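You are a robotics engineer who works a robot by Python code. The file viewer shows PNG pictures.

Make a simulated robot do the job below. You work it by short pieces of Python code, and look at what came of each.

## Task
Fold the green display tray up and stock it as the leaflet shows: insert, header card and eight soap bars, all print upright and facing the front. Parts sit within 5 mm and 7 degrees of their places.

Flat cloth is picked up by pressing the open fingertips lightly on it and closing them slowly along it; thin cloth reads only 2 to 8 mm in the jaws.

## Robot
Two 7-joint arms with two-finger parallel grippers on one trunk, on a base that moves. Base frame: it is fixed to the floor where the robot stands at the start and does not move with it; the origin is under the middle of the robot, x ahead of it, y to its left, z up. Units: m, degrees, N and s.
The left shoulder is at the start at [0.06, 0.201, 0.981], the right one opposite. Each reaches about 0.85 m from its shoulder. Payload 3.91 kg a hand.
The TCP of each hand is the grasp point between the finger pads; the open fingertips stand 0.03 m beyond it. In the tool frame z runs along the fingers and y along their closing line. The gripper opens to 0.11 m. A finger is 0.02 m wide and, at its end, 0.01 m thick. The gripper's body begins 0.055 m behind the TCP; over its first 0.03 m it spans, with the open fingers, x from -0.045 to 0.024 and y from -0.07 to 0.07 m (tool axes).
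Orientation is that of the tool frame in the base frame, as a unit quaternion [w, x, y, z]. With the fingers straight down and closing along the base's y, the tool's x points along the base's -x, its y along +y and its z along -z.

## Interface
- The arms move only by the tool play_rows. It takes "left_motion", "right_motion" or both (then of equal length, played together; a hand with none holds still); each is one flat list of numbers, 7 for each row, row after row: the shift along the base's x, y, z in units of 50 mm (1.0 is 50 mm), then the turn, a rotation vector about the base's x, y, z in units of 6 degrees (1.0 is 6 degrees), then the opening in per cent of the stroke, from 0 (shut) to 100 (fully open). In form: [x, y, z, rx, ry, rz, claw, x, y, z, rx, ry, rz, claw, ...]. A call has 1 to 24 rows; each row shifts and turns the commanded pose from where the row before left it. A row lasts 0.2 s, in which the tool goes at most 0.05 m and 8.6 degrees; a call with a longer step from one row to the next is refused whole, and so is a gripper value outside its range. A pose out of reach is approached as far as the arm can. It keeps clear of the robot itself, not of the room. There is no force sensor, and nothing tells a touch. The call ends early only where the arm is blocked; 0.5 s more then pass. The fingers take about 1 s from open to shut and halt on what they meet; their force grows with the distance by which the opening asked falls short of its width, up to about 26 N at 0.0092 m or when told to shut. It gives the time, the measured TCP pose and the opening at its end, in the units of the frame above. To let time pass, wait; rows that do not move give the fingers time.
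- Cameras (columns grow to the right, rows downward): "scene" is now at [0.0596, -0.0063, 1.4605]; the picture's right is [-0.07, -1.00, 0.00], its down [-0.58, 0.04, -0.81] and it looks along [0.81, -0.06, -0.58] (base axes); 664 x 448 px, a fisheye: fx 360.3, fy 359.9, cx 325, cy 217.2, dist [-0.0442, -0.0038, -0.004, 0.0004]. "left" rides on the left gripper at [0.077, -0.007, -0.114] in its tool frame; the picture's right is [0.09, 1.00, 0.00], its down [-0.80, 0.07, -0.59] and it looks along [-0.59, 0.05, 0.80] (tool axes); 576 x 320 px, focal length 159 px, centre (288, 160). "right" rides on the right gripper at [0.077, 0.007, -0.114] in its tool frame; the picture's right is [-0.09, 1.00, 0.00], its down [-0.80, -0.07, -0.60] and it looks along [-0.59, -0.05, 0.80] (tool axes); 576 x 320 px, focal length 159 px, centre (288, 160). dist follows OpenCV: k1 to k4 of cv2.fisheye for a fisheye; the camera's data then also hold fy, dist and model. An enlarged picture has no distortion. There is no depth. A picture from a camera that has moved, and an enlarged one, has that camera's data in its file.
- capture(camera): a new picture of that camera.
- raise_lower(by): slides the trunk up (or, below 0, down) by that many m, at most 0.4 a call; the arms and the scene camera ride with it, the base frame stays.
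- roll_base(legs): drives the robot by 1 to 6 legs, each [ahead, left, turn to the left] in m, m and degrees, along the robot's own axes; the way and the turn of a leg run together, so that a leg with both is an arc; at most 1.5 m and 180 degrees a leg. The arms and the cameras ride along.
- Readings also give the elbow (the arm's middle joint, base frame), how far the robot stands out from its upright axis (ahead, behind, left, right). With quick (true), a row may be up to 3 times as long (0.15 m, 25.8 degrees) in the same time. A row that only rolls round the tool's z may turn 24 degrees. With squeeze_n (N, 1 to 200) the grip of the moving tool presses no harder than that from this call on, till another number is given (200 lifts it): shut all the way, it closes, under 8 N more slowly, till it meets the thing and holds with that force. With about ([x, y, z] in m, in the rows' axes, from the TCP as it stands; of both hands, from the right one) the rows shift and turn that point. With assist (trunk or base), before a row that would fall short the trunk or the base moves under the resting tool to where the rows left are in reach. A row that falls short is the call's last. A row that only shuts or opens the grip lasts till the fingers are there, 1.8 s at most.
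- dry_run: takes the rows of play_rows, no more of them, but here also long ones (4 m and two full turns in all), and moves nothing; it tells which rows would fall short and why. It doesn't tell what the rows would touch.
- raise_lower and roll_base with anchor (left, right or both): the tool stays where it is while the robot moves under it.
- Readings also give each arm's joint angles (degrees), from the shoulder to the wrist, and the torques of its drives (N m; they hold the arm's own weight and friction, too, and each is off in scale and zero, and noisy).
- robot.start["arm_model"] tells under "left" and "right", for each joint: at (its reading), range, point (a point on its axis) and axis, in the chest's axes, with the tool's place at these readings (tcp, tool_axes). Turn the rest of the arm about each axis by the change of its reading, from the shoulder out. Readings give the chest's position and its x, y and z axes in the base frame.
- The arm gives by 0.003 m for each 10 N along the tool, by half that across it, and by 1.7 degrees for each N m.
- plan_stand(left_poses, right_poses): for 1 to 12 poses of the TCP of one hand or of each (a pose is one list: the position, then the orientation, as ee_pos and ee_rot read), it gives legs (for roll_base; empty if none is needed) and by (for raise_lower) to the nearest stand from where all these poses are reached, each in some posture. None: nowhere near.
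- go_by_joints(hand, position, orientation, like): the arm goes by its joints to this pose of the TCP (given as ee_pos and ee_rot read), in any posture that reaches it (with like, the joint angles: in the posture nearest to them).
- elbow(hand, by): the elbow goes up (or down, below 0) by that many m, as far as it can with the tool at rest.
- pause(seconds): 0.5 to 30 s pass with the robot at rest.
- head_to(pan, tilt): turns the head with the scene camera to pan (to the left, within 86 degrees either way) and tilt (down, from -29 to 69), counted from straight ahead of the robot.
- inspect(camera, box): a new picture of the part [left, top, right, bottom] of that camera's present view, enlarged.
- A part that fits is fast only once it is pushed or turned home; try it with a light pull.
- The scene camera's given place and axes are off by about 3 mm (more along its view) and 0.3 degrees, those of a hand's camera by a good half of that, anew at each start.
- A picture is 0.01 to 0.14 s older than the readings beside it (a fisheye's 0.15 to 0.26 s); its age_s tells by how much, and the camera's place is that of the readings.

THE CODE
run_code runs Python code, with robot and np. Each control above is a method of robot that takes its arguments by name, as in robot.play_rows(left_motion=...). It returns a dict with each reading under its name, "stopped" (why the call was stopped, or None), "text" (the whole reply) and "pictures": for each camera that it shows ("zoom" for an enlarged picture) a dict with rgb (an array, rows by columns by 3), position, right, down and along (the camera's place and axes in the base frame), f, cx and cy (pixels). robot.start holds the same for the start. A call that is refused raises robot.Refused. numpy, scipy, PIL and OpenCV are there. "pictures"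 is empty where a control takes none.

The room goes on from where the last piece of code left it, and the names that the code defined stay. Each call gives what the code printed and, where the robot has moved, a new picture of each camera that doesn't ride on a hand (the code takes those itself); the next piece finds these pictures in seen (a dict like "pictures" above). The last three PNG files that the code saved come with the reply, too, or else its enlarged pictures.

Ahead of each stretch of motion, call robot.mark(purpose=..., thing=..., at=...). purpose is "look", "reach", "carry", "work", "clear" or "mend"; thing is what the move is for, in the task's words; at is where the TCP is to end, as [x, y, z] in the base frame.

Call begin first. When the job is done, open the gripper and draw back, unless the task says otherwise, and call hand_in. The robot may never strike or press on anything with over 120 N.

Request:
begin()

```text
The code runs in /workdir/runs/start0.
time_s: 0.0
left_ee_pos: [0.4196, 0.1523, 1.0839]
left_ee_rot: [0.0, 0.0, 1.0, 0.0]
left_grip_width: 0.1102
left_joint angles: [-24.2, 13.8, -1.6, 86.4, -18.1, 87.9, 24.6]
left_joint torques: [-3.13, -6.6, 2.58, -4.6, 0.11, -0.03, 0.01]
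left_elbow: [0.1341, 0.284, 1.3017]
right_ee_pos: [0.3589, -0.1136, 1.1348]
right_ee_rot: [-0.001, 0.0, 1.0, 0.0]
right_grip_width: 0.1099
right_joint angles: [-24.6, 8.8, 11.5, 86.3, -18.0, 97.0, 35.9]
right_joint torques: [-2.67, -6.75, 2.1, -6.32, -0.04, -0.03, -0.04]
right_elbow: [0.1052, -0.2943, 1.301]
trunk travel left (down, up): [-0.425, 0.165]
robot x, y, heading: [0.0017, -0.0024, 0.2]
stands out: [0.468, 0.287, 0.355, 0.373]
chest position: [0.0008, 0.0006, 0.9822]
chest axes: [[1.0, 0.0, -0.0014], [0.0, 1.0, 0.0], [0.0014, 0.0, 1.0]]
head pan, tilt: [-4.2, 35.4]
at 0 s; pictures: scene
```

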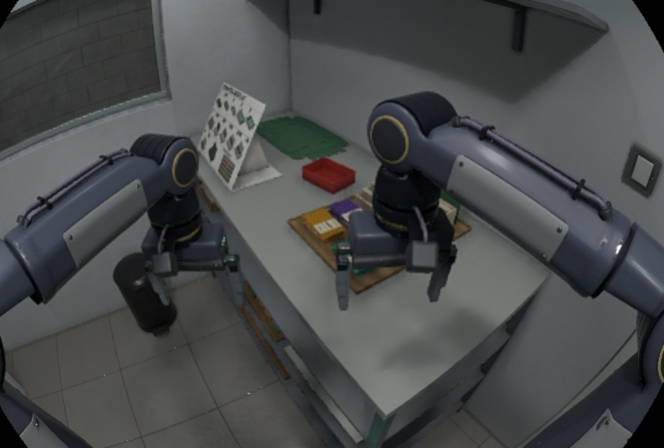

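```python
import numpy as np, cv2
from PIL import Image
print(robot.start.keys())
for k,v in robot.start.items():
    if k!='pictures': print(k, v)
p=robot.start['pictures']['scene']
print({k:v for k,v in p.items() if k!='rgb'})
r=robot.inspect(camera='scene', box=[180,70,300,200])
z=r['pictures']['zoom']; print(z['rgb'].shape, {k:v for k,v in z.items() if k!='rgb'})
Image.fromarray(z['rgb']).save('a.png')
r=robot.inspect(camera='scene', box=[240,100,370,200])
Image.fromarray(r['pictures']['zoom']['rgb']).save('b.png')
r=robot.inspect(camera='scene', box=[280,160,480,300])
Image.fromarray(r['pictures']['zoom']['rgb']).save('c.png')
```

```text
dict_keys(['stopped', 'text', 'time_s', 'left_ee_pos', 'left_ee_rot', 'left_grip_width', 'left_joint angles', 'left_joint torques', 'left_elbow', 'right_ee_pos', 'right_ee_rot', 'right_grip_width', 'right_joint angles', 'right_joint torques', 'right_elbow', 'trunk travel left (down, up)', 'robot x, y, heading', 'stands out', 'chest position', 'chest axes', 'head pan, tilt', 'pictures', 'arm_model'])
stopped None
text time_s: 0.0
left_ee_pos: [0.4196, 0.1523, 1.0839]
left_ee_rot: [0.0, 0.0, 1.0, 0.0]
left_grip_width: 0.1102
left_joint angles: [-24.2, 13.8, -1.6, 86.4, -18.1, 87.9, 24.6]
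left_joint torques: [-3.13, -6.6, 2.58, -4.6, 0.11, -0.03, 0.01]
left_elbow: [0.1341, 0.284, 1.3017]
right_ee_pos: [0.3589, -0.1136, 1.1348]
right_ee_rot: [-0.001, 0.0, 1.0, 0.0]
right_grip_width: 0.1099
right_joint angles: [-24.6, 8.8, 11.5, 86.3, -18.0, 97.0, 35.9]
right_joint torques: [-2.67, -6.75, 2.1, -6.32, -0.04, -0.03, -0.04]
right_elbow: [0.1052, -0.2943, 1.301]
trunk travel left (down, up): [-0.425, 0.165]
robot x, y, heading: [0.0017, -0.0024, 0.2]
stands out: [0.468, 0.287, 0.355, 0.373]
chest position: [0.0008, 0.0006, 0.9822]
chest axes: [[1.0, 0.0, -0.0014], [0.0, 1.0, 0.0], [0.0014, 0.0, 1.0]]
head pan, tilt: [-4.2, 35.4]
time_s 0.0
left_ee_pos [0.4196, 0.1523, 1.0839]
left_ee_rot [0.0, 0.0, 1.0, 0.0]
left_grip_width 0.1102
left_joint angles [-24.2, 13.8, -1.6, 86.4, -18.1, 87.9, 24.6]
left_joint torques [-3.13, -6.6, 2.58, -4.6, 0.11, -0.03, 0.01]
left_elbow [0.1341, 0.284, 1.3017]
right_ee_pos [0.3589, -0.1136, 1.1348]
right_ee_rot [-0.001, 0.0, 1.0, 0.0]
right_grip_width 0.1099
right_joint angles [-24.6, 8.8, 11.5, 86.3, -18.0, 97.0, 35.9]
right_joint torques [-2.67, -6.75, 2.1, -6.32, -0.04, -0.03, -0.04]
right_elbow [0.1052, -0.2943, 1.301]
trunk travel left (down, up) [-0.425, 0.165]
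robot x, y, heading [0.0017, -0.0024, 0.2]
stands out [0.468, 0.287, 0.355, 0.373]
chest position [0.0008, 0.0006, 0.9822]
chest axes [[1.0, 0.0, -0.0014], [0.0, 1.0, 0.0], [0.0014, 0.0, 1.0]]
head pan, tilt [-4.2, 35.4]
arm_model {'left': {'at': [-24.23, 13.77, -1.59, 86.36, -18.08, 87.89, 24.57], 'range': [[-129.0, 129.0], [-84.0, 118.0], [-147.0, 147.0], [2.0, 152.0], [-164.0, 164.0], [-115.0, 115.0], [-172.0, 172.0]], 'point': [[0.0589, 0.1462, -0.1509], [0.0587, 0.2014, 0.0003], [0.0805, 0.2258, 0.0963], [0.1316, 0.2829, 0.3201], [0.2223, 0.2414, 0.3167], [0.4151, 0.1531, 0.3094], [0.4153, 0.1531, 0.2394]], 'axis': [[-0.0013, 0.3429, 0.9394], [0.4108, 0.8566, -0.3121], [-0.2158, -0.2412, -0.9462], [0.3861, 0.8689, -0.3096], [-0.9087, 0.416, 0.0342], [0.4163, 0.9092, 0.0006], [-0.0026, 0.0005, 1.0]], 'slides': [False, False, False, False, False, False, False], 'tcp': [0.4157, 0.153, 0.1044], 'tool_axes': [[-1.0, 0.0006, -0.0026], [0.0006, 1.0, -0.0005], [0.0026, -0.0005, -1.0]]}, 'right': {'at': [-24.63, 8.79, 11.53, 86.28, -17.96, 96.96, 35.88], 'range': [[-129.0, 129.0], [-84.0, 118.0], [-147.0, 147.0], [2.0, 152.0], [-164.0, 164.0], [-115.0, 115.0], [-172.0, 172.0]], 'point': [[0.0589, -0.1462, -0.1509], [0.0587, -0.2014, 0.0003], [0.0726, -0.2297, 0.0967], [0.1052, -0.2958, 0.3215], [0.1855, -0.2377, 0.3338], [0.3561, -0.1142, 0.3598], [0.3562, -0.1142, 0.2898]], 'axis': [[0.0013, 0.3429, -0.9394], [-0.4172, 0.8539, 0.3112], [0.1377, -0.279, 0.9504], [-0.5883, 0.7489, 0.3051], [0.8041, 0.5818, 0.1226], [-0.5861, 0.8102, -0.0009], [0.0017, 0.0001, -1.0]], 'slides': [False, False, False, False, False, False, False], 'tcp': [0.3564, -0.1142, 0.1548], 'tool_axes': [[-1.0, 0.0001, -0.0017], [0.0001, 1.0, 0.0001], [0.0017, 0.0001, -1.0]]}}
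{'position': array([ 0.0596, -0.0063,  1.4605]), 'right': array([-7.250e-02, -9.974e-01,  1.000e-04]), 'down': array([-0.5789,  0.042 , -0.8143]), 'along': array([ 0.8122, -0.0591, -0.5804]), 'f': 360.3, 'cx': 325.0, 'cy': 217.2, 'fy': 359.9, 'dist': array([-0.0442, -0.0038, -0.004 ,  0.0004]), 'model': 'fisheye', 'age_s': 0.196}
(664, 664, 3) {'position': array([ 0.0596, -0.0063,  1.4605]), 'right': array([-7.250e-02, -9.974e-01,  1.000e-04]), 'down': array([-0.5789,  0.042 , -0.8143]), 'along': array([ 0.8122, -0.0591, -0.5804]), 'f': 1572.7, 'cx': 750.3, 'cy': 739.0, 'age_s': 0.196}
at 0 s; pictures: a.png, b.png, c.png
```

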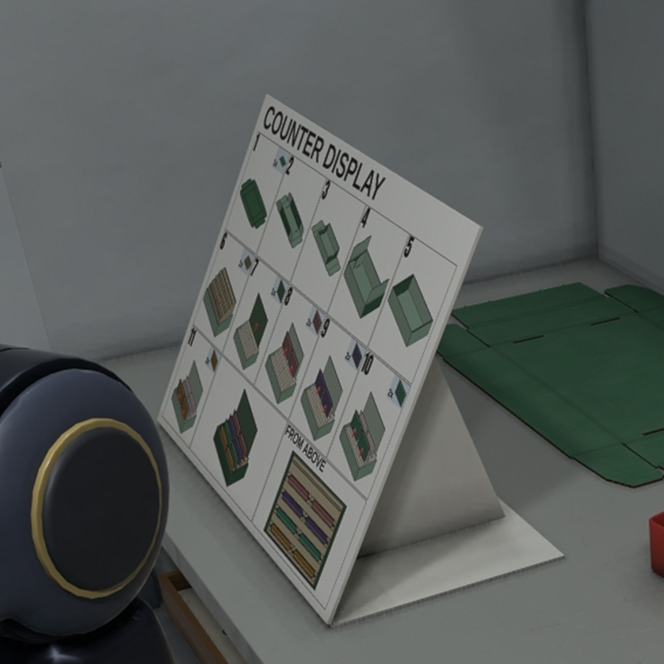

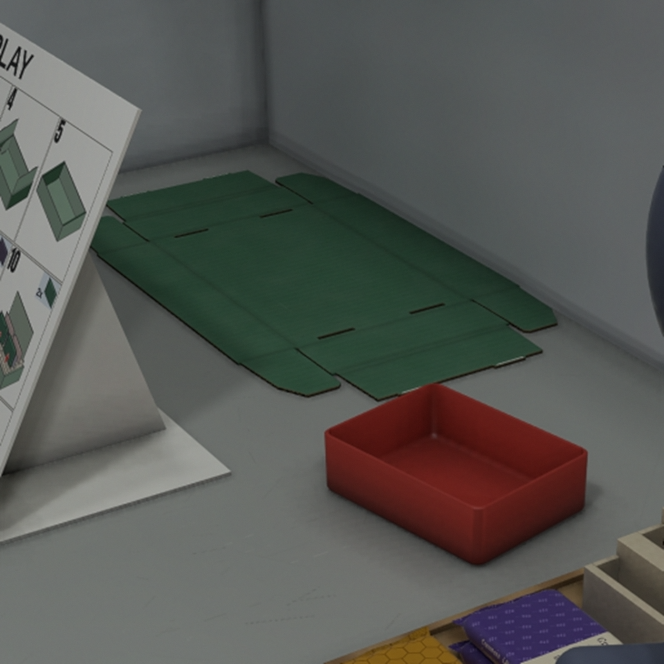

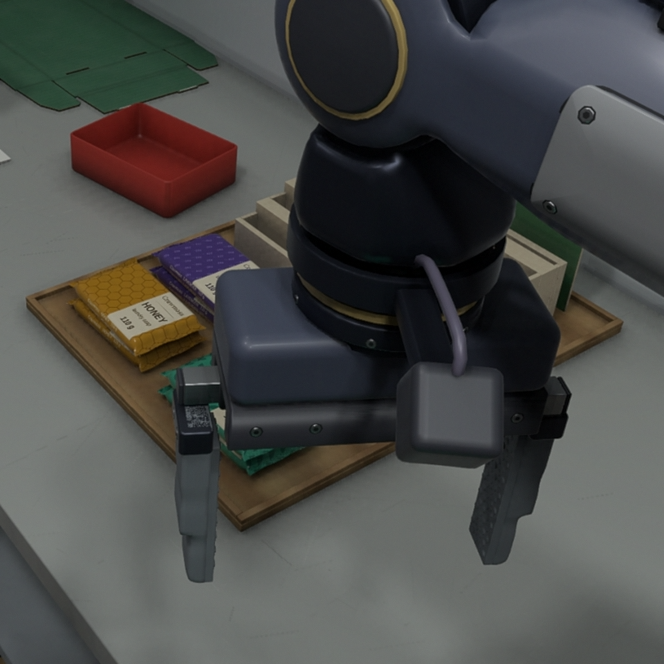

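```python
def save(p,name):
    Image.fromarray(p['rgb']).save(name)
def cap(cam,name=None):
    r=robot.capture(camera=cam); p=r['pictures'][cam]
    if name: save(p,name)
    return p
def insp(cam,box,name=None):
    r=robot.inspect(camera=cam,box=[int(b) for b in box]); p=r['pictures']['zoom']
    if name: save(p,name)
    return p
def ray(p,u,v):
    if p.get('model')=='fisheye':
        K=np.array([[p['f'],0,p['cx']],[0,p['fy'],p['cy']],[0,0,1.]])
        xd=(u-p['cx'])/p['f']; yd=(v-p['cy'])/p['fy']
        td=np.hypot(xd,yd); k=p['dist']; t=td
        for _ in range(20):
            f=t*(1+k[0]*t**2+k[1]*t**4+k[2]*t**6+k[3]*t**8)-td
            df=1+3*k[0]*t**2+5*k[1]*t**4+7*k[2]*t**6+9*k[3]*t**8
            t-=f/df
        s=np.sin(t)/td if td>1e-9 else 1
        d=np.array(p['right'])*xd*s+np.array(p['down'])*yd*s+np.array(p['along'])*np.cos(t)
    else:
        d=np.array(p['right'])*(u-p['cx'])/p['f']+np.array(p['down'])*(v-p['cy'])/p.get('fy',p['f'])+np.array(p['along'])
    return np.array(p['position']),d/np.linalg.norm(d)
def onz(p,u,v,z):
    o,d=ray(p,u,v); return o+d*(z-o[2])/d[2]
def proj(p,P):
    P=np.atleast_2d(np.array(P,float))-np.array(p['position'])
    x=P@np.array(p['right']);y=P@np.array(p['down']);z=P@np.array(p['along'])
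    if p.get('model')=='fisheye':
        r=np.hypot(x,y); t=np.arctan2(r,z);k=p['dist']
        td=t*(1+k[0]*t**2+k[1]*t**4+k[2]*t**6+k[3]*t**8)
        s=td/np.maximum(r,1e-9)
        return np.stack([p['cx']+p['f']*x*s,p['cy']+p['fy']*y*s],-1).squeeze()
    return np.stack([p['cx']+p['f']*x/z,p['cy']+p.get('fy',p['f'])*y/z],-1).squeeze()
def tri(obs):
    A=np.zeros((3,3));b=np.zeros(3)
    for p,u,v in obs:
        o,d=ray(p,u,v);M=np.eye(3)-np.outer(d,d);A+=M;b+=M@o
    X=np.linalg.solve(A,b)
    err=[np.linalg.norm(np.cross(X-ray(p,u,v)[0],ray(p,u,v)[1])) for p,u,v in obs]
    return X,np.round(err,4)
np.set_printoptions(precision=4,suppress=True)
S0=cap('scene'); L0=cap('left','l.png'); R0=cap('right','r.png')
Z0=insp('scene',[195,80,275,190],'a.png')
print({k:v for k,v in L0.items() if k!='rgb'})
```

```text
{'position': array([0.3413, 0.1471, 1.1993]), 'right': array([-0.0864,  0.9963,  0.0001]), 'down': array([0.8009, 0.0694, 0.5947]), 'along': array([ 0.5925,  0.0515, -0.8039]), 'f': 158.9, 'cx': 288.0, 'cy': 160.0, 'age_s': 0.03}
at 0 s; pictures: l.png, r.png, a.png
```

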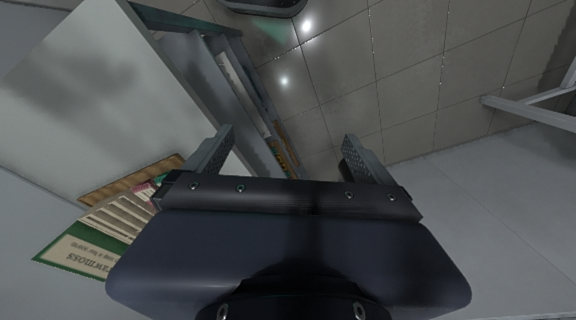

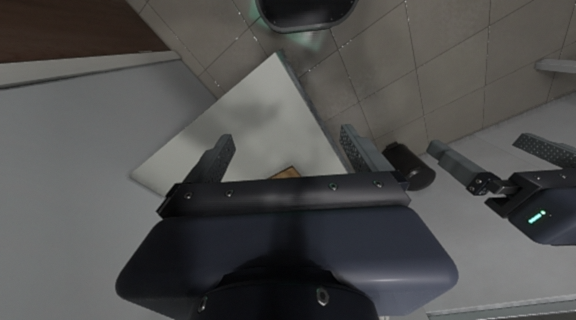

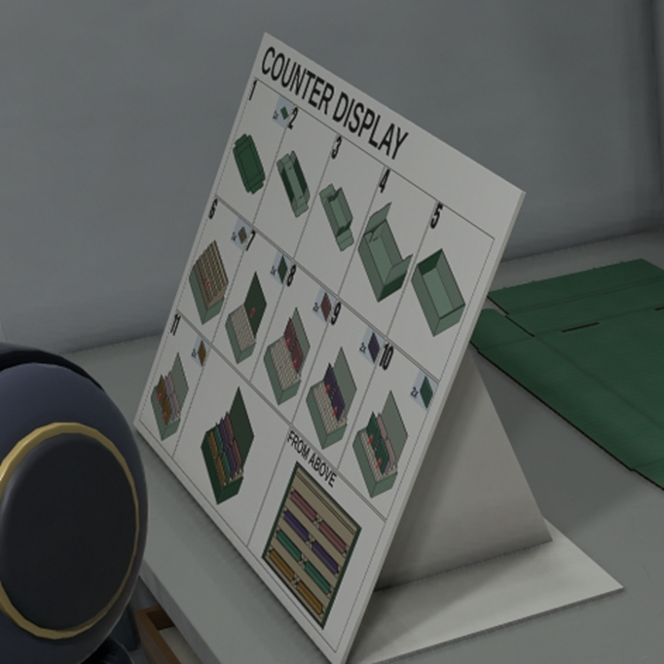

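```python
print(tri([(S0,386,414),(R0,277,53)]))
print(tri([(S0,550,273),(R0,128,177)]))
X,_=tri([(S0,386,414),(R0,277,53)]); zt=X[2]
for n,(u,v) in dict(c1=(386,414),c2=(550,273),edge=(240,238),edge2=(197,175),far=(291,111),board1=(289,222),board2=(358,291),board3=(470,228),red=(329,193),bl1=(304,159),bl2=(348,149),bl3=(291,116),bl4=(258,128),lf1=(232,191),lf2=(198,147),lf3=(281,175)).items():
    print(n,onz(S0,u,v,zt))
for n,(u,v) in dict(bin=(160,332),wallfloor=(0,355),wf2=(110,308),wf3=(560,440),wf4=(465,410)).items():
    print(n,onz(S0,u,v,0))
for n,(u,v) in dict(a=(482,100),b=(400,165),c=(576,128)).items():
    print(n,onz(L0,u,v,0))
```

```text
(array([ 0.2963, -0.13  ,  0.8659]), array([0.0003, 0.0003]))
(array([ 0.579 , -0.6435,  0.8751]), array([0.0009, 0.0009]))
c1 [ 0.2964 -0.1297  0.8659]
c2 [ 0.5883 -0.6544  0.8659]
edge [0.8121 0.1678 0.8659]
edge2 [1.1894 0.3783 0.8659]
far [1.8501 0.0399 0.8659]
board1 [0.8759 0.0354 0.8659]
board2 [ 0.6018 -0.1199  0.8659]
board3 [ 0.8073 -0.4828  0.8659]
red [ 1.0217 -0.0889  0.8659]
bl1 [ 1.271  -0.0158  0.8659]
bl2 [ 1.3491 -0.1913  0.8659]
bl3 [1.7695 0.0388 0.8659]
bl4 [1.6228 0.1903 0.8659]
lf1 [1.0609 0.2254 0.8659]
lf2 [1.4483 0.4381 0.8659]
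lf3 [1.153  0.0663 0.8659]
bin [ 1.1255  0.788  -0.    ]
wallfloor [0.7649 1.9848 0.    ]
wf2 [1.2755 1.1741 0.    ]
wf3 [ 0.2682 -1.1019  0.    ]
wf4 [ 0.5889 -0.6669  0.    ]
a [0.5566 1.5952 0.    ]
b [1.1918 1.3018 0.    ]
c [0.6979 2.5409 0.    ]
at 0 s; pictures: none, as the robot has not moved
```

```python
Z1=insp('scene',[250,105,360,170],'a.png')
Z2=insp('left',[20,140,200,300],'b.png')
Z3=insp('scene',[100,180,330,400],'c.png')
th=np.radians(-60.4); O=np.array([0.2963,-0.13,0])
def Rz(a): return np.array([[np.cos(a),-np.sin(a),0],[np.sin(a),np.cos(a),0],[0,0,1]])
RT=Rz(th)
def toT(P): return (np.array(P)-O)@RT
def toB(P): return np.array(P)@RT.T+O
for n,(u,v) in dict(c1=(386,414),c2=(550,273),edge=(240,238),edge2=(197,175),far=(291,111),board1=(289,222),board2=(358,291),board3=(470,228),red=(329,193),bl1=(304,159),bl2=(348,149),bl3=(291,116),bl4=(258,128),lf1=(232,191),lf2=(198,147),lf3=(281,175)).items():
    print(n,toT(onz(S0,u,v,0.868)))
```

```text
c1 [-0.001  -0.0003  0.868 ]
c2 [ 0.5973 -0.0056  0.868 ]
edge [-0.005  0.593  0.868]
edge2 [-0.0016  1.0235  0.868 ]
far [0.6167 1.4293 0.868 ]
board1 [0.1411 0.583  0.868 ]
board2 [0.1408 0.2691 0.868 ]
board3 [0.5564 0.2685 0.868 ]
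red [0.3207 0.6482 0.868 ]
bl1 [0.38   0.9002 0.868 ]
bl2 [0.5705 0.8815 0.868 ]
bl3 [0.578  1.3589 0.868 ]
bl4 [0.3746 1.3064 0.868 ]
lf1 [0.0676 0.8369 0.868 ]
lf2 [0.074  1.2772 0.868 ]
lf3 [0.2508 0.8383 0.868 ]
at 0 s; pictures: a.png, b.png, c.png
```

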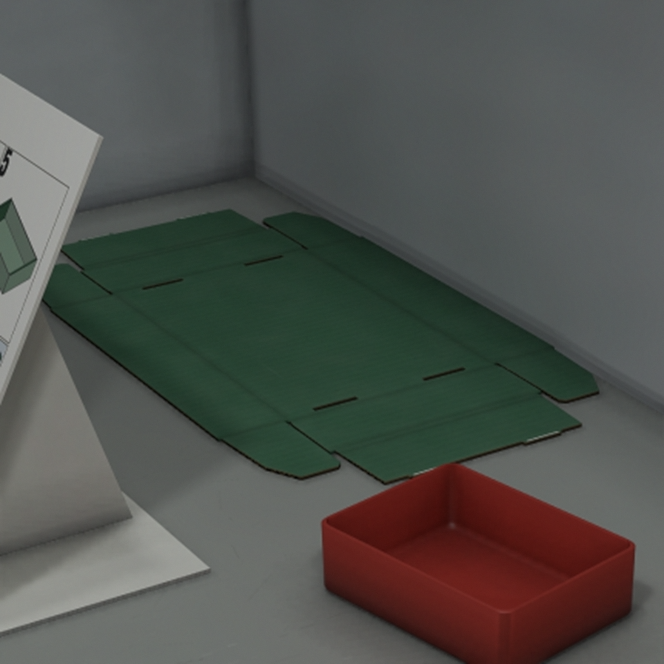

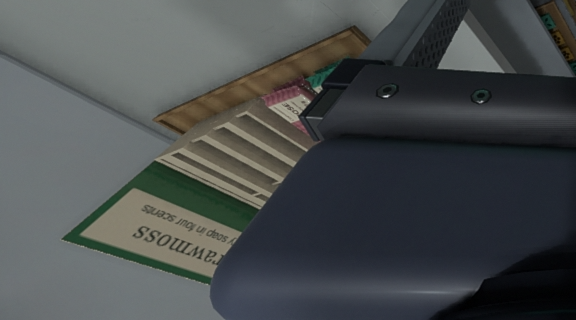

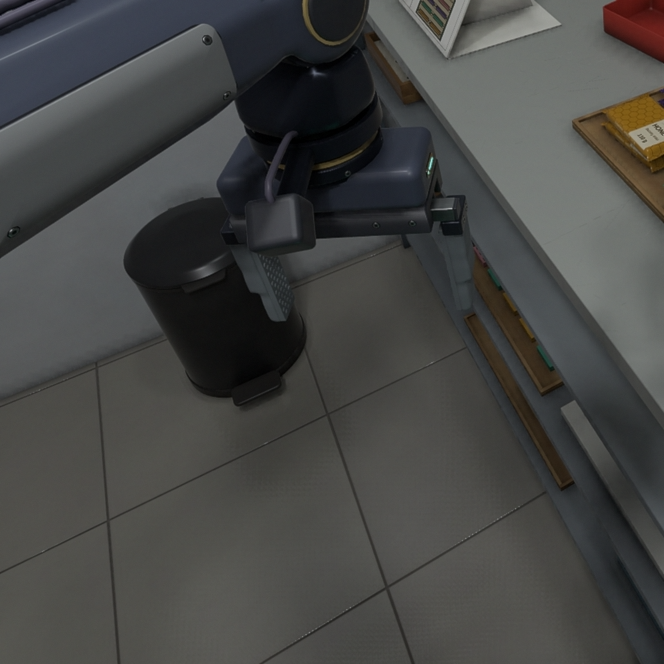

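```python
def onX(p,u,v,X):
    o,d=ray(p,u,v); o=toT(o); d=d@RT
    return o+d*(X-o[0])/d[0]
def onY(p,u,v,Y):
    o,d=ray(p,u,v); o=toT(o); d=d@RT
    return o+d*(Y-o[1])/d[1]
print('bracket',onX(S0,518,50,0.61),onX(S0,317,13,0.61),'shelf corner',onX(S0,607,29,0.61))
print('leaflet top near',onY(S0,266,104,0.837),'far',onY(S0,223,82,1.277))
for uv in [(258,10),(305,33),(357,5),(275,30),(335,28)]:
    print(onz(R0,*uv,0.25), onz(R0,*uv,0.1))
print('bin',toT(onz(S0,160,332,0)),toT(onz(S0,175,318,0)),toT(onz(S0,138,325,0)))
insp('scene',[380,0,664,140],'a.png')
insp('right',[200,0,400,110],'b.png')
```

```text
bracket [0.61   0.2621 1.3871] [0.61   1.1634 1.3938] shelf corner [0.61   0.0334 1.5125]
leaflet top near [0.2138 0.837  1.1326] far [0.2202 1.277  1.1269]
[ 0.1497 -0.2336  0.25  ] [ 0.13   -0.2526  0.1   ]
[ 0.2517 -0.0203  0.25  ] [ 0.2473 -0.0073  0.1   ]
[0.1731 0.2172 0.25  ] [0.1568 0.2659 0.1   ]
[ 0.2273 -0.1655  0.25  ] [ 0.2193 -0.1743  0.1   ]
[0.2456 0.1247 0.25  ] [0.2402 0.1596 0.1   ]
bin [-0.3886  1.1744 -0.    ] [-0.2795  1.2287  0.    ] [-0.4997  1.2819  0.    ]
at 0 s; pictures: a.png, b.png
```

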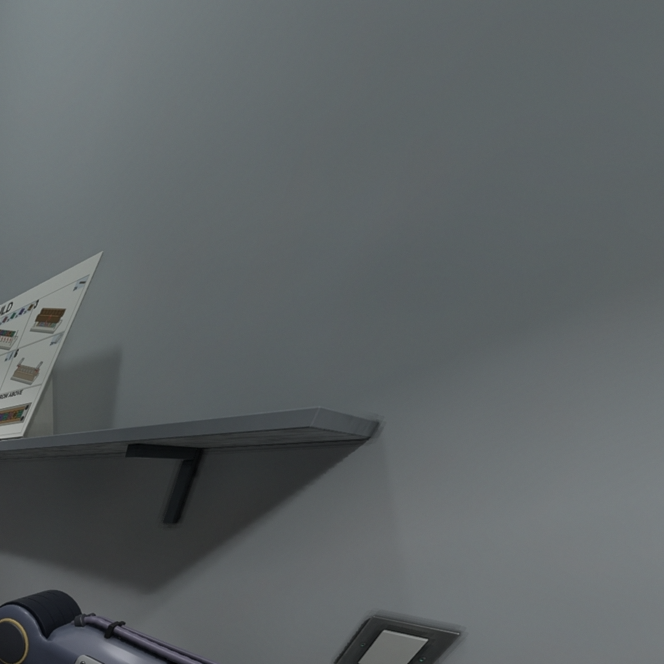

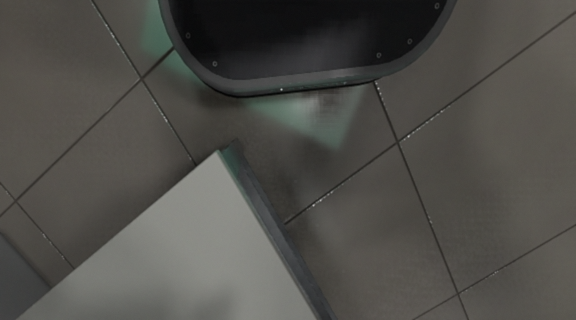

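```python
def base_T(r):
    x,y,h=r['robot x, y, heading']; P=toT([x,y,0]); return np.array([P[0],P[1],h-np.degrees(th)])
def leg_to(cur,goal):
    d=np.array(goal[:2])-cur[:2]; a=np.radians(goal[2]-cur[2])
    v=(Rz(-np.radians(cur[2])-a/2)@np.array([d[0],d[1],0]))[:2]
    if abs(a)>1e-6: v=v*(a/2)/np.sin(a/2)
    return [float(v[0]),float(v[1]),float(np.degrees(a))]
robot.mark(purpose='look',thing='leaflet and green display tray',at=toB([-0.13,0.97,1.23]).tolist())
r=robot.raise_lower(by=0.15)
S1=cap('scene')
Z1b=insp('scene',[245,125,365,205],'a.png')
cur=base_T(r); print(cur)
leg=leg_to(cur,[-0.45,0.64,25]); print(leg)
r=robot.roll_base(legs=[leg]); print(r['text']); print(base_T(r))
```

```text
[-0.2565 -0.1931 60.6   ]
[0.4309552611572458, 0.754871004590201, -35.6]
time_s: 7.1
left_ee_pos: [1.0642, 0.4561, 1.2347]
left_ee_rot: [0.0, 0.302, 0.953, 0.0]
left_grip_width: 0.1102
left_joint angles: [-24.4, 13.7, -1.7, 86.1, -18.0, 88.3, 24.5]
left_joint torques: [-2.74, -5.9, 2.4, -4.91, 0.04, -0.09, -0.04]
left_elbow: [0.9065, 0.7228, 1.4492]
right_ee_pos: [0.8601, 0.2711, 1.2849]
right_ee_rot: [-0.001, 0.302, 0.953, 0.0]
right_grip_width: 0.1099
right_joint angles: [-25.0, 8.7, 11.3, 86.0, -17.9, 97.3, 35.9]
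right_joint torques: [-2.16, -6.0, 1.91, -6.34, 0.0, -0.12, -0.05]
right_elbow: [0.551, 0.2695, 1.4504]
trunk travel left (down, up): [-0.573, 0.017]
robot x, y, heading: [0.6352, 0.5738, -35.0]
stands out: [0.468, 0.287, 0.355, 0.374]
chest position: [0.6339, 0.5687, 1.1289]
chest axes: [[0.8176, -0.5758, -0.0011], [0.5758, 0.8176, 0.0003], [0.0007, -0.0009, 1.0]]
head pan, tilt: [-4.2, 35.4]
[-0.4446  0.6423 25.4   ]
at 7 s; pictures: scene, a.png
```

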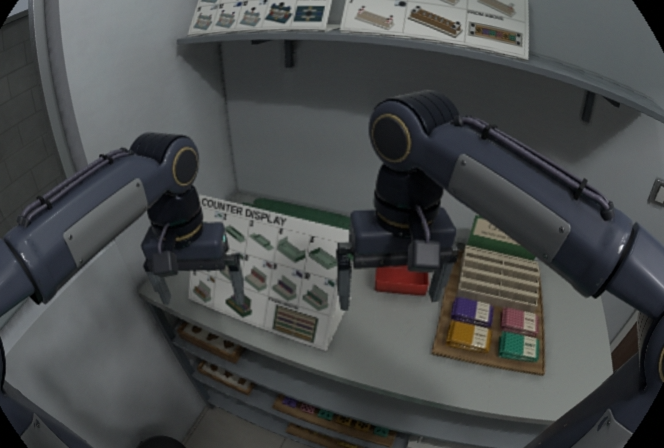

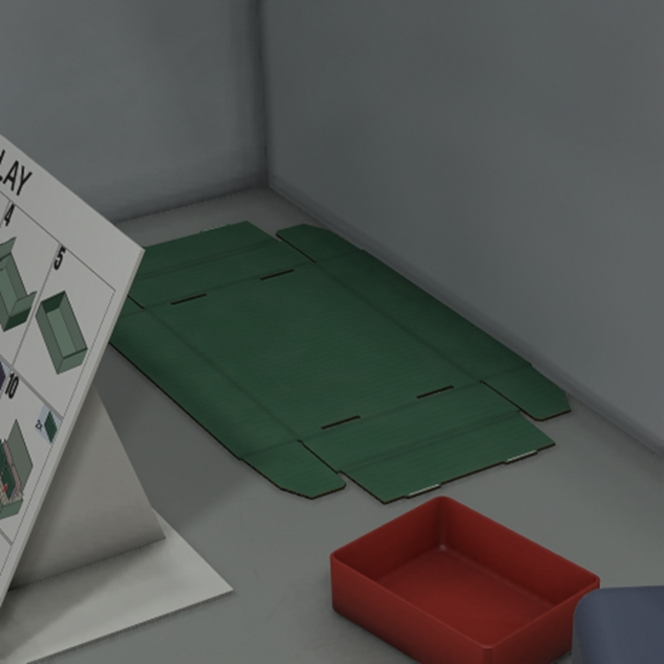

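```python
S2=cap('scene')
Za=insp('scene',[185,190,355,355],'a.png')
Zb=insp('scene',[425,205,555,380],'b.png')
Zc=insp('scene',[235,210,345,320],'c.png')
```

```text
at 7 s; pictures: a.png, b.png, c.png
```

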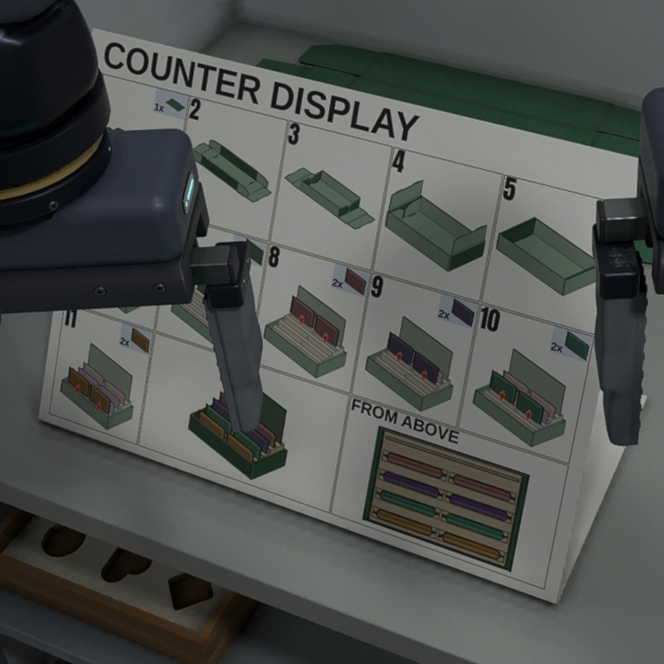

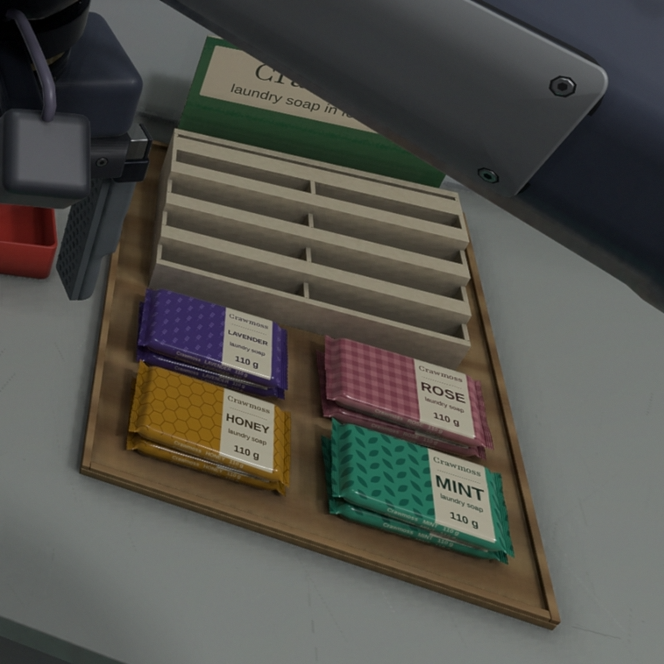

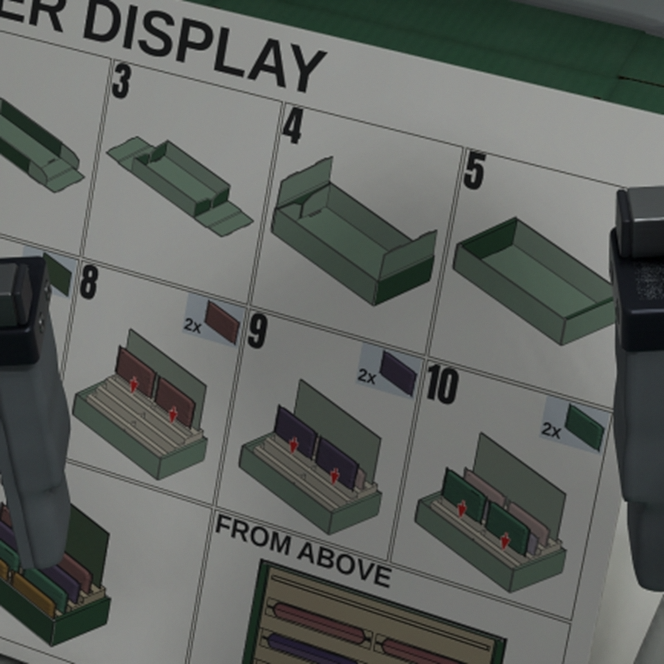

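```python
Zd=insp('scene',[262,285,332,355],'a.png')
Ze=insp('scene',[440,280,550,375],'b.png')
Zf=insp('scene',[450,210,555,315],'c.png')
```

```text
at 7 s; pictures: a.png, b.png, c.png
```

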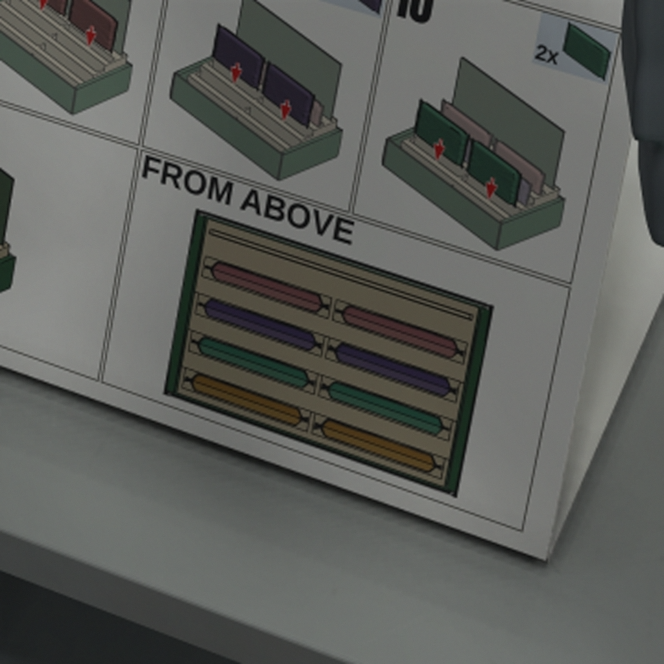

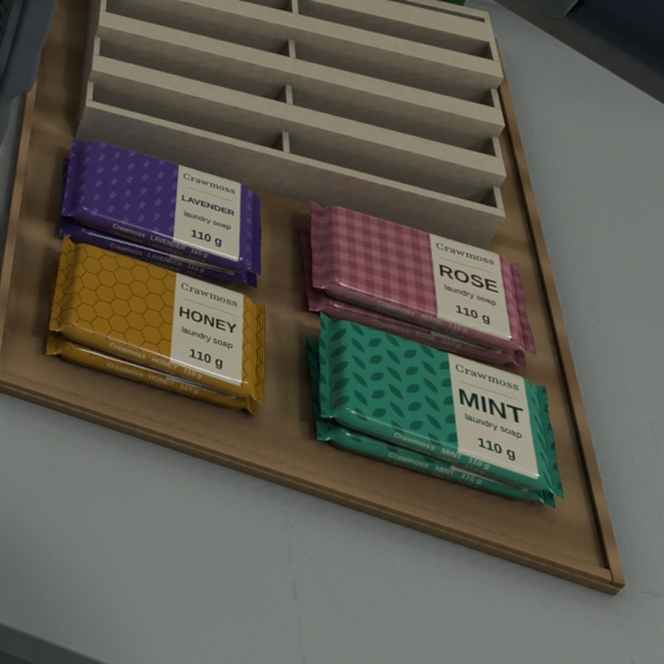

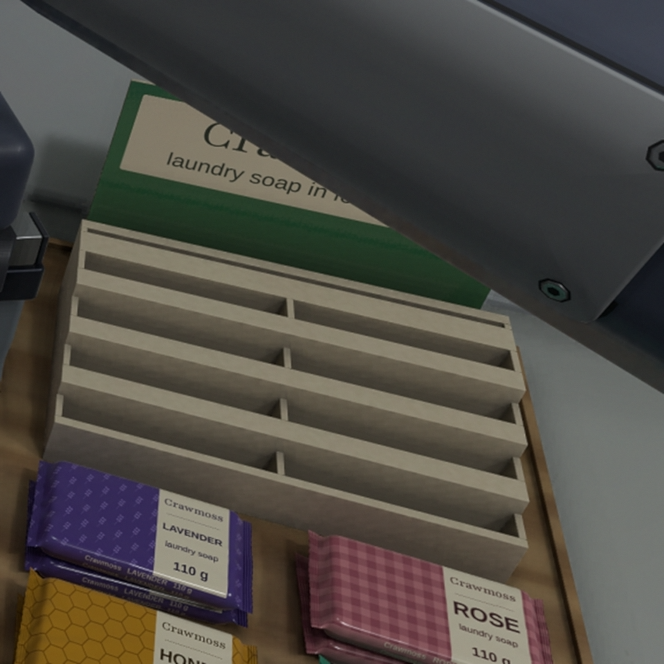

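```python
L2=cap('left','a.png'); R2=cap('right','b.png')
Zg=insp('scene',[185,215,285,315],'c.png')
```

```text
at 7 s; pictures: a.png, b.png, c.png
```

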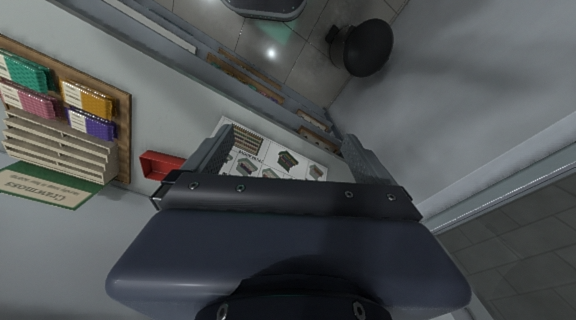

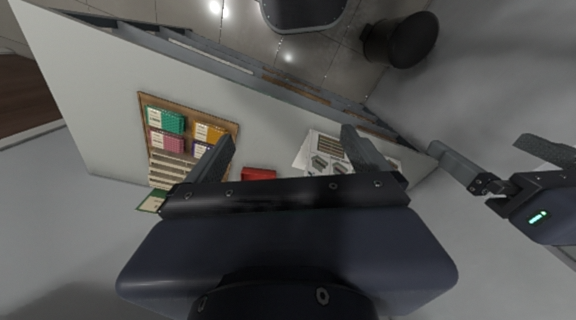

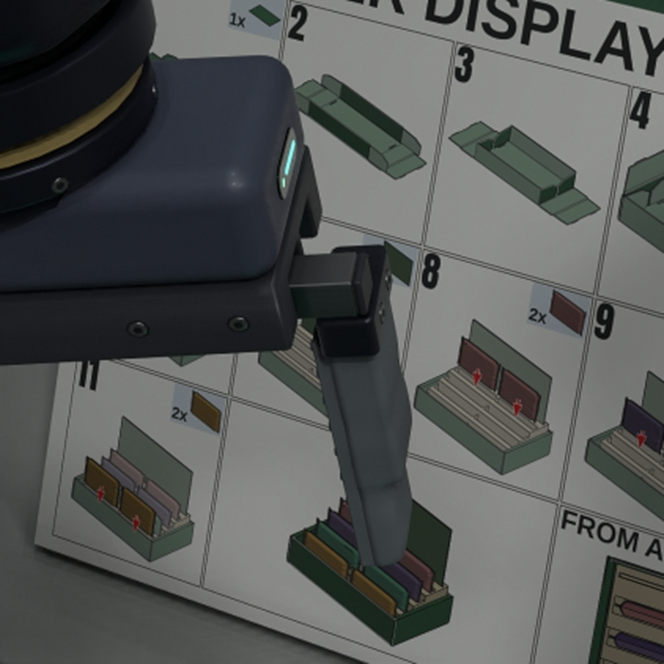

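```python
def ortho(p,z,xr,yr,ppm=2000,grid=0.05,gain=1.6):
    # image: up = +X_t, left = +Y_t
    xs=np.arange(xr[1],xr[0],-1/ppm); ys=np.arange(yr[1],yr[0],-1/ppm)
    X,Y=np.meshgrid(xs,ys,indexing='ij')
    P=toB(np.stack([X.ravel(),Y.ravel(),np.full(X.size,z)],-1))
    uv=proj(p,P).astype(np.float32)
    beh=((P-np.array(p['position']))@np.array(p['along']))<0.01
    uv[beh]=-100
    im=cv2.remap(p['rgb'],uv[:,0].reshape(X.shape)-0.0,uv[:,1].reshape(X.shape)-0.0,cv2.INTER_CUBIC)
    im=np.clip(im.astype(float)*gain,0,255).astype(np.uint8)
    if grid:
        for x in np.arange(np.ceil(xr[0]/grid)*grid,xr[1],grid):
            r_=int(round((xr[1]-x)*ppm)); cv2.line(im,(0,r_),(12,r_),(255,255,0),1); cv2.putText(im,'%.2f'%x,(14,r_+4),0,0.4,(255,255,0),1)
            for y in np.arange(np.ceil(yr[0]/grid)*grid,yr[1],grid):
                c_=int(round((yr[1]-y)*ppm)); cv2.drawMarker(im,(c_,r_),(255,255,0),cv2.MARKER_CROSS,5,1)
        for y in np.arange(np.ceil(yr[0]/grid)*grid,yr[1],grid):
            c_=int(round((yr[1]-y)*ppm)); cv2.line(im,(c_,0),(c_,12),(255,255,0),1); cv2.putText(im,'%.2f'%y,(c_-15,24),0,0.4,(255,255,0),1)
    return im
def sv(im,n): Image.fromarray(im).save(n)
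# triangulate a few things
for n,obs in dict(earR=[(Z1,598,392),(Z1b,571,409)],earL=[(Z1,300,477),(Z1b,310,496)],endc=[(Z1,386,481),(Z1b,385,501)],lfb=[(Z1,210,569),(Z1b,233,590)],redtop=[(Z1,455,463),(Z1b,443,496)]).items():
    X,e=tri(obs); print(n,toT(X),e)
X,e=tri([(S0,358,291),(S2,545,375),(R2,138,92)]);print('board FR',toT(X),e)
X,e=tri([(S0,289,223),(S2,432,353),(R2,239,124),(L2,131,95)]);print('board FL',toT(X),e)
X,e=tri([(Z0,340,663),(Zd,547,560)]);print('leaf',toT(X),e)
sv(ortho(Z1b,0.871,(0.28,0.64),(0.80,1.42),ppm=1800,gain=2),'a.png')
sv(ortho(Z1,0.871,(0.28,0.64),(0.80,1.42),ppm=1800,gain=2),'b.png')
sv(ortho(S2,0.868,(-0.05,0.65),(-0.05,1.45),ppm=800,grid=0.1),'c.png')
```

```text
earR [0.5988 0.9075 0.8655] [0.0002 0.0002]
earL [0.3615 0.9102 0.8649] [0.0002 0.0002]
endc [0.401  0.8693 0.8681] [0.0002 0.0002]
lfb [0.2544 0.8318 0.8667] [0.0001 0.0001]
redtop [0.4019 0.793  0.9113] [0.0009 0.0009]
board FR [0.134  0.2628 0.8748] [0.0023 0.0033 0.0025]
board FL [0.1403 0.5806 0.8647] [0.0015 0.0029 0.0045 0.004 ]
leaf [0.0615 0.8279 0.8763] [0.0011 0.0011]
at 7 s; pictures: a.png, b.png, c.png
```

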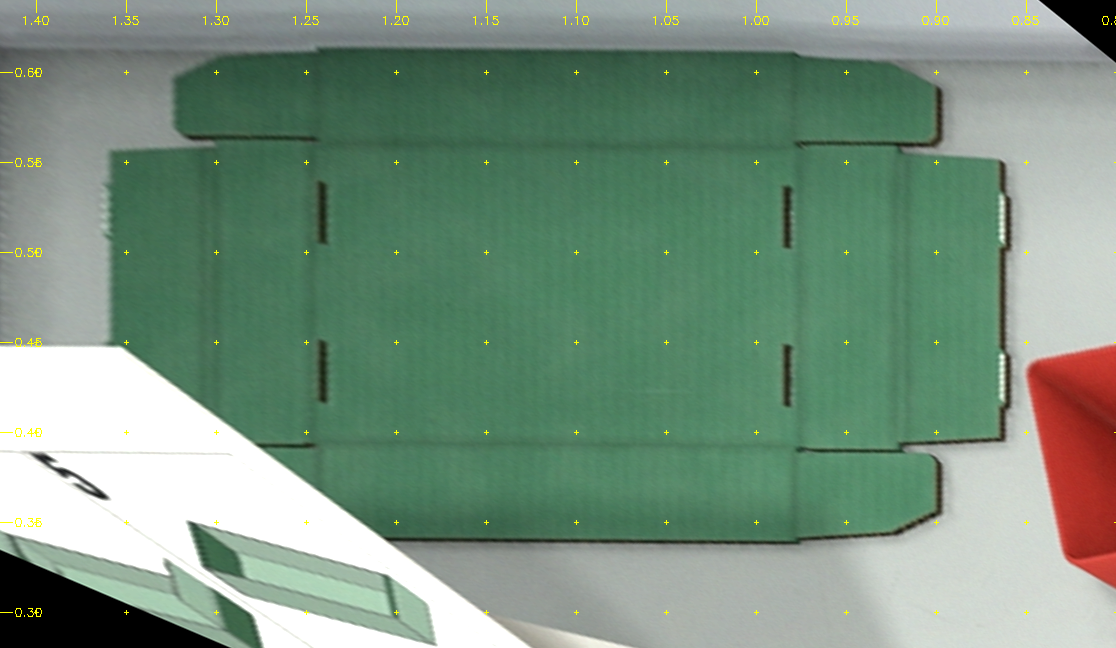

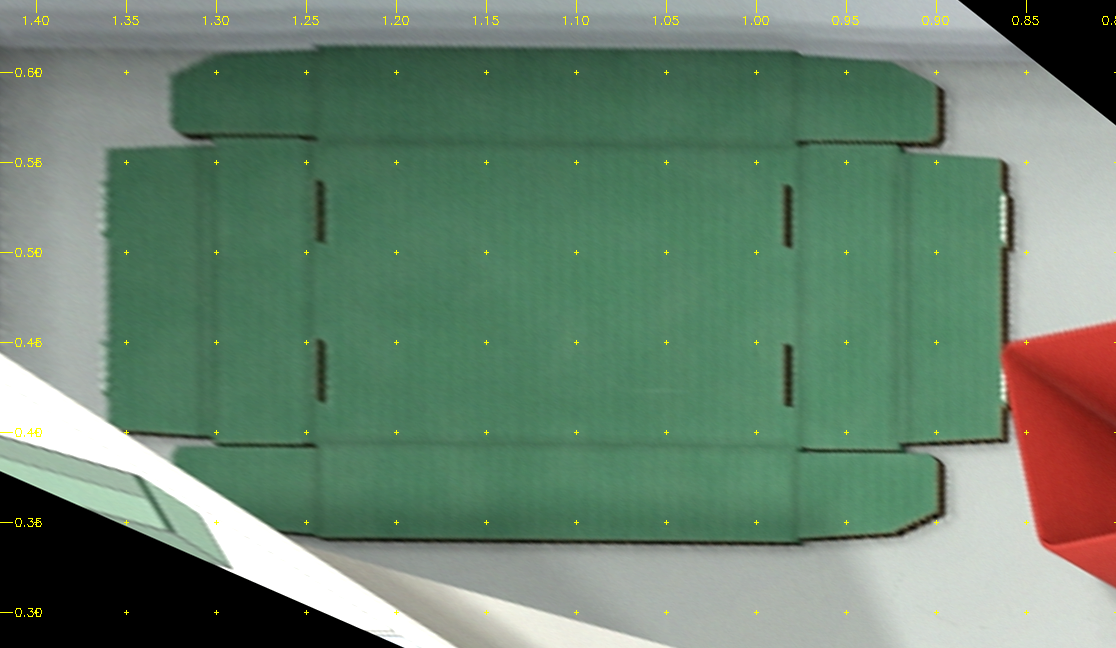

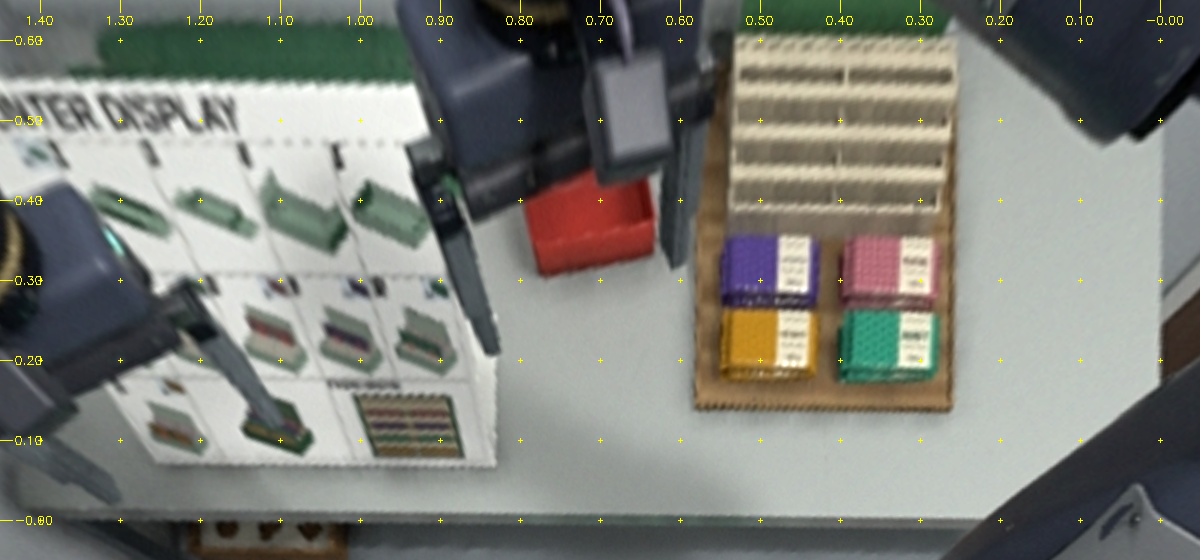

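```python
Zh=insp('scene',[325,190,465,315],'a.png')
Zi=insp('right',[410,110,576,260],'b.png')
Zj=insp('left',[110,125,210,200],'c.png')
```

```text
at 7 s; pictures: a.png, b.png, c.png
```

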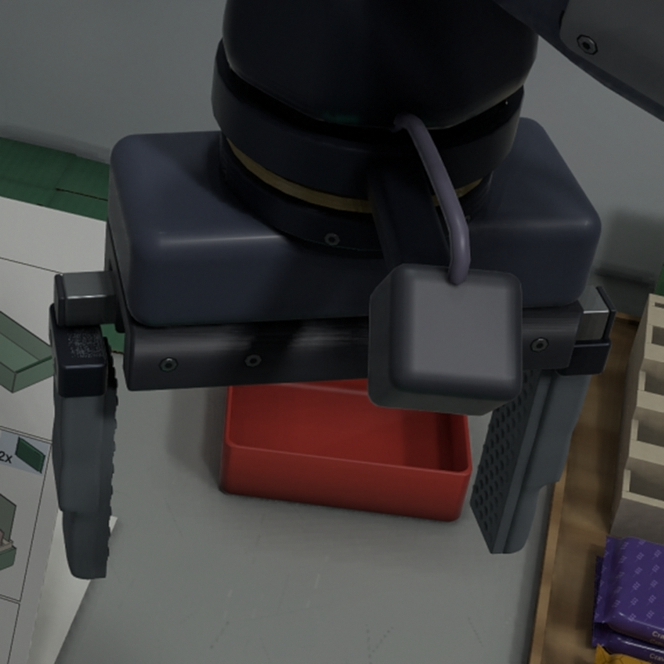

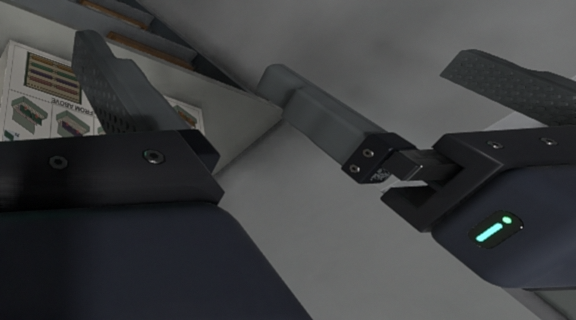

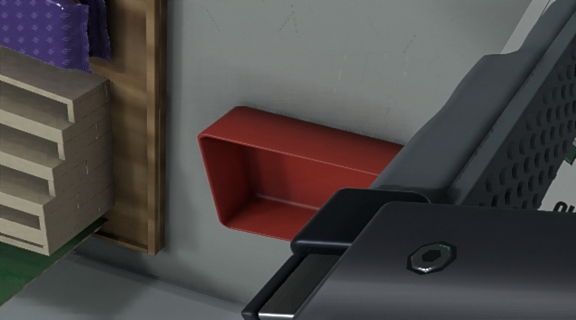

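```python
from scipy.spatial.transform import Rotation as Rot
def q2R(q): return Rot.from_quat([q[1],q[2],q[3],q[0]]).as_matrix()
def R2q(R): q=Rot.from_matrix(R).as_quat(); return [q[3],q[0],q[1],q[2]]
rr=robot.capture(camera='left'); 
st=rr
print(rr['text'][:300])
def planeview(p,o,ax,ay,xr,yr,ppm=6000,gain=2.0,grid=0.01):
    xs=np.arange(xr[0],xr[1],1/ppm); ys=np.arange(yr[0],yr[1],1/ppm)
    X,Y=np.meshgrid(xs,ys)
    P=np.array(o)+X.ravel()[:,None]*np.array(ax)+Y.ravel()[:,None]*np.array(ay)
    uv=proj(p,P).astype(np.float32)
    im=cv2.remap(p['rgb'],uv[:,0].reshape(X.shape),uv[:,1].reshape(X.shape),cv2.INTER_CUBIC)
    im=np.clip(im.astype(float)*gain,0,255).astype(np.uint8)
    for x in np.arange(np.ceil(xr[0]/grid-1e-6)*grid,xr[1],grid):
        c_=int(round((x-xr[0])*ppm)); cv2.putText(im,'%d'%round(x*1000),(c_-8,12),0,0.35,(255,255,0),1)
        for y in np.arange(np.ceil(yr[0]/grid-1e-6)*grid,yr[1],grid):
            r_=int(round((y-yr[0])*ppm)); cv2.drawMarker(im,(c_,r_),(255,255,0),cv2.MARKER_CROSS,5,1)
    for y in np.arange(np.ceil(yr[0]/grid-1e-6)*grid,yr[1],grid):
        r_=int(round((y-yr[0])*ppm)); cv2.putText(im,'%d'%round(y*1000),(2,r_+4),0,0.35,(255,255,0),1)
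    return im
pl=np.array([1.0642, 0.4561, 1.2347]); Rl=q2R([0.0, 0.302, 0.953, 0.0])
pr=np.array([0.8601, 0.2711, 1.2849]); Rr=q2R([-0.001, 0.302, 0.953, 0.0])
Zk=insp('left',[170,115,260,185])
im1=planeview(Zk,pl-0.055*Rl[:,1],Rl[:,0],Rl[:,2],(-0.04,0.04),(-0.05,0.045))
im2=planeview(Zi,pl-0.055*Rl[:,1]*-1,Rl[:,0],Rl[:,2],(-0.04,0.04),(-0.05,0.045))
sv(np.hstack([im1,im2]),'a.png')
sv(planeview(Zh,pr+0.01*Rr[:,0],-Rr[:,1],Rr[:,2],(-0.1,0.1),(-0.14,0.045),ppm=4000),'b.png')
for n,obs in dict(red_FR_top=[(Z1b,480,660),(Zh,470,470),(Zj,198,135)],red_FL_top=[(Z1b,332,553),(Z1,322,523),(Zh,224,443)],red_BR_top=[(Z1b,600,575),(Z1,635,544),(Zj,221,226)],red_FR_bot=[(Zh,458,518),(Zj,240,107)]).items():
    X,e=tri(obs); print(n,toT(X),e)
```

```text
taken
red_FR_top [0.3282 0.6338 0.9063] [0.0077 0.0065 0.0039]
red_FL_top [0.3005 0.7753 0.9099] [0.0011 0.0015 0.0005]
red_BR_top [0.4333 0.6574 0.9082] [0.0014 0.0006 0.0012]
red_FR_bot [0.3509 0.6297 0.8465] [0.0014 0.0014]
at 7 s; pictures: a.png, b.png
```

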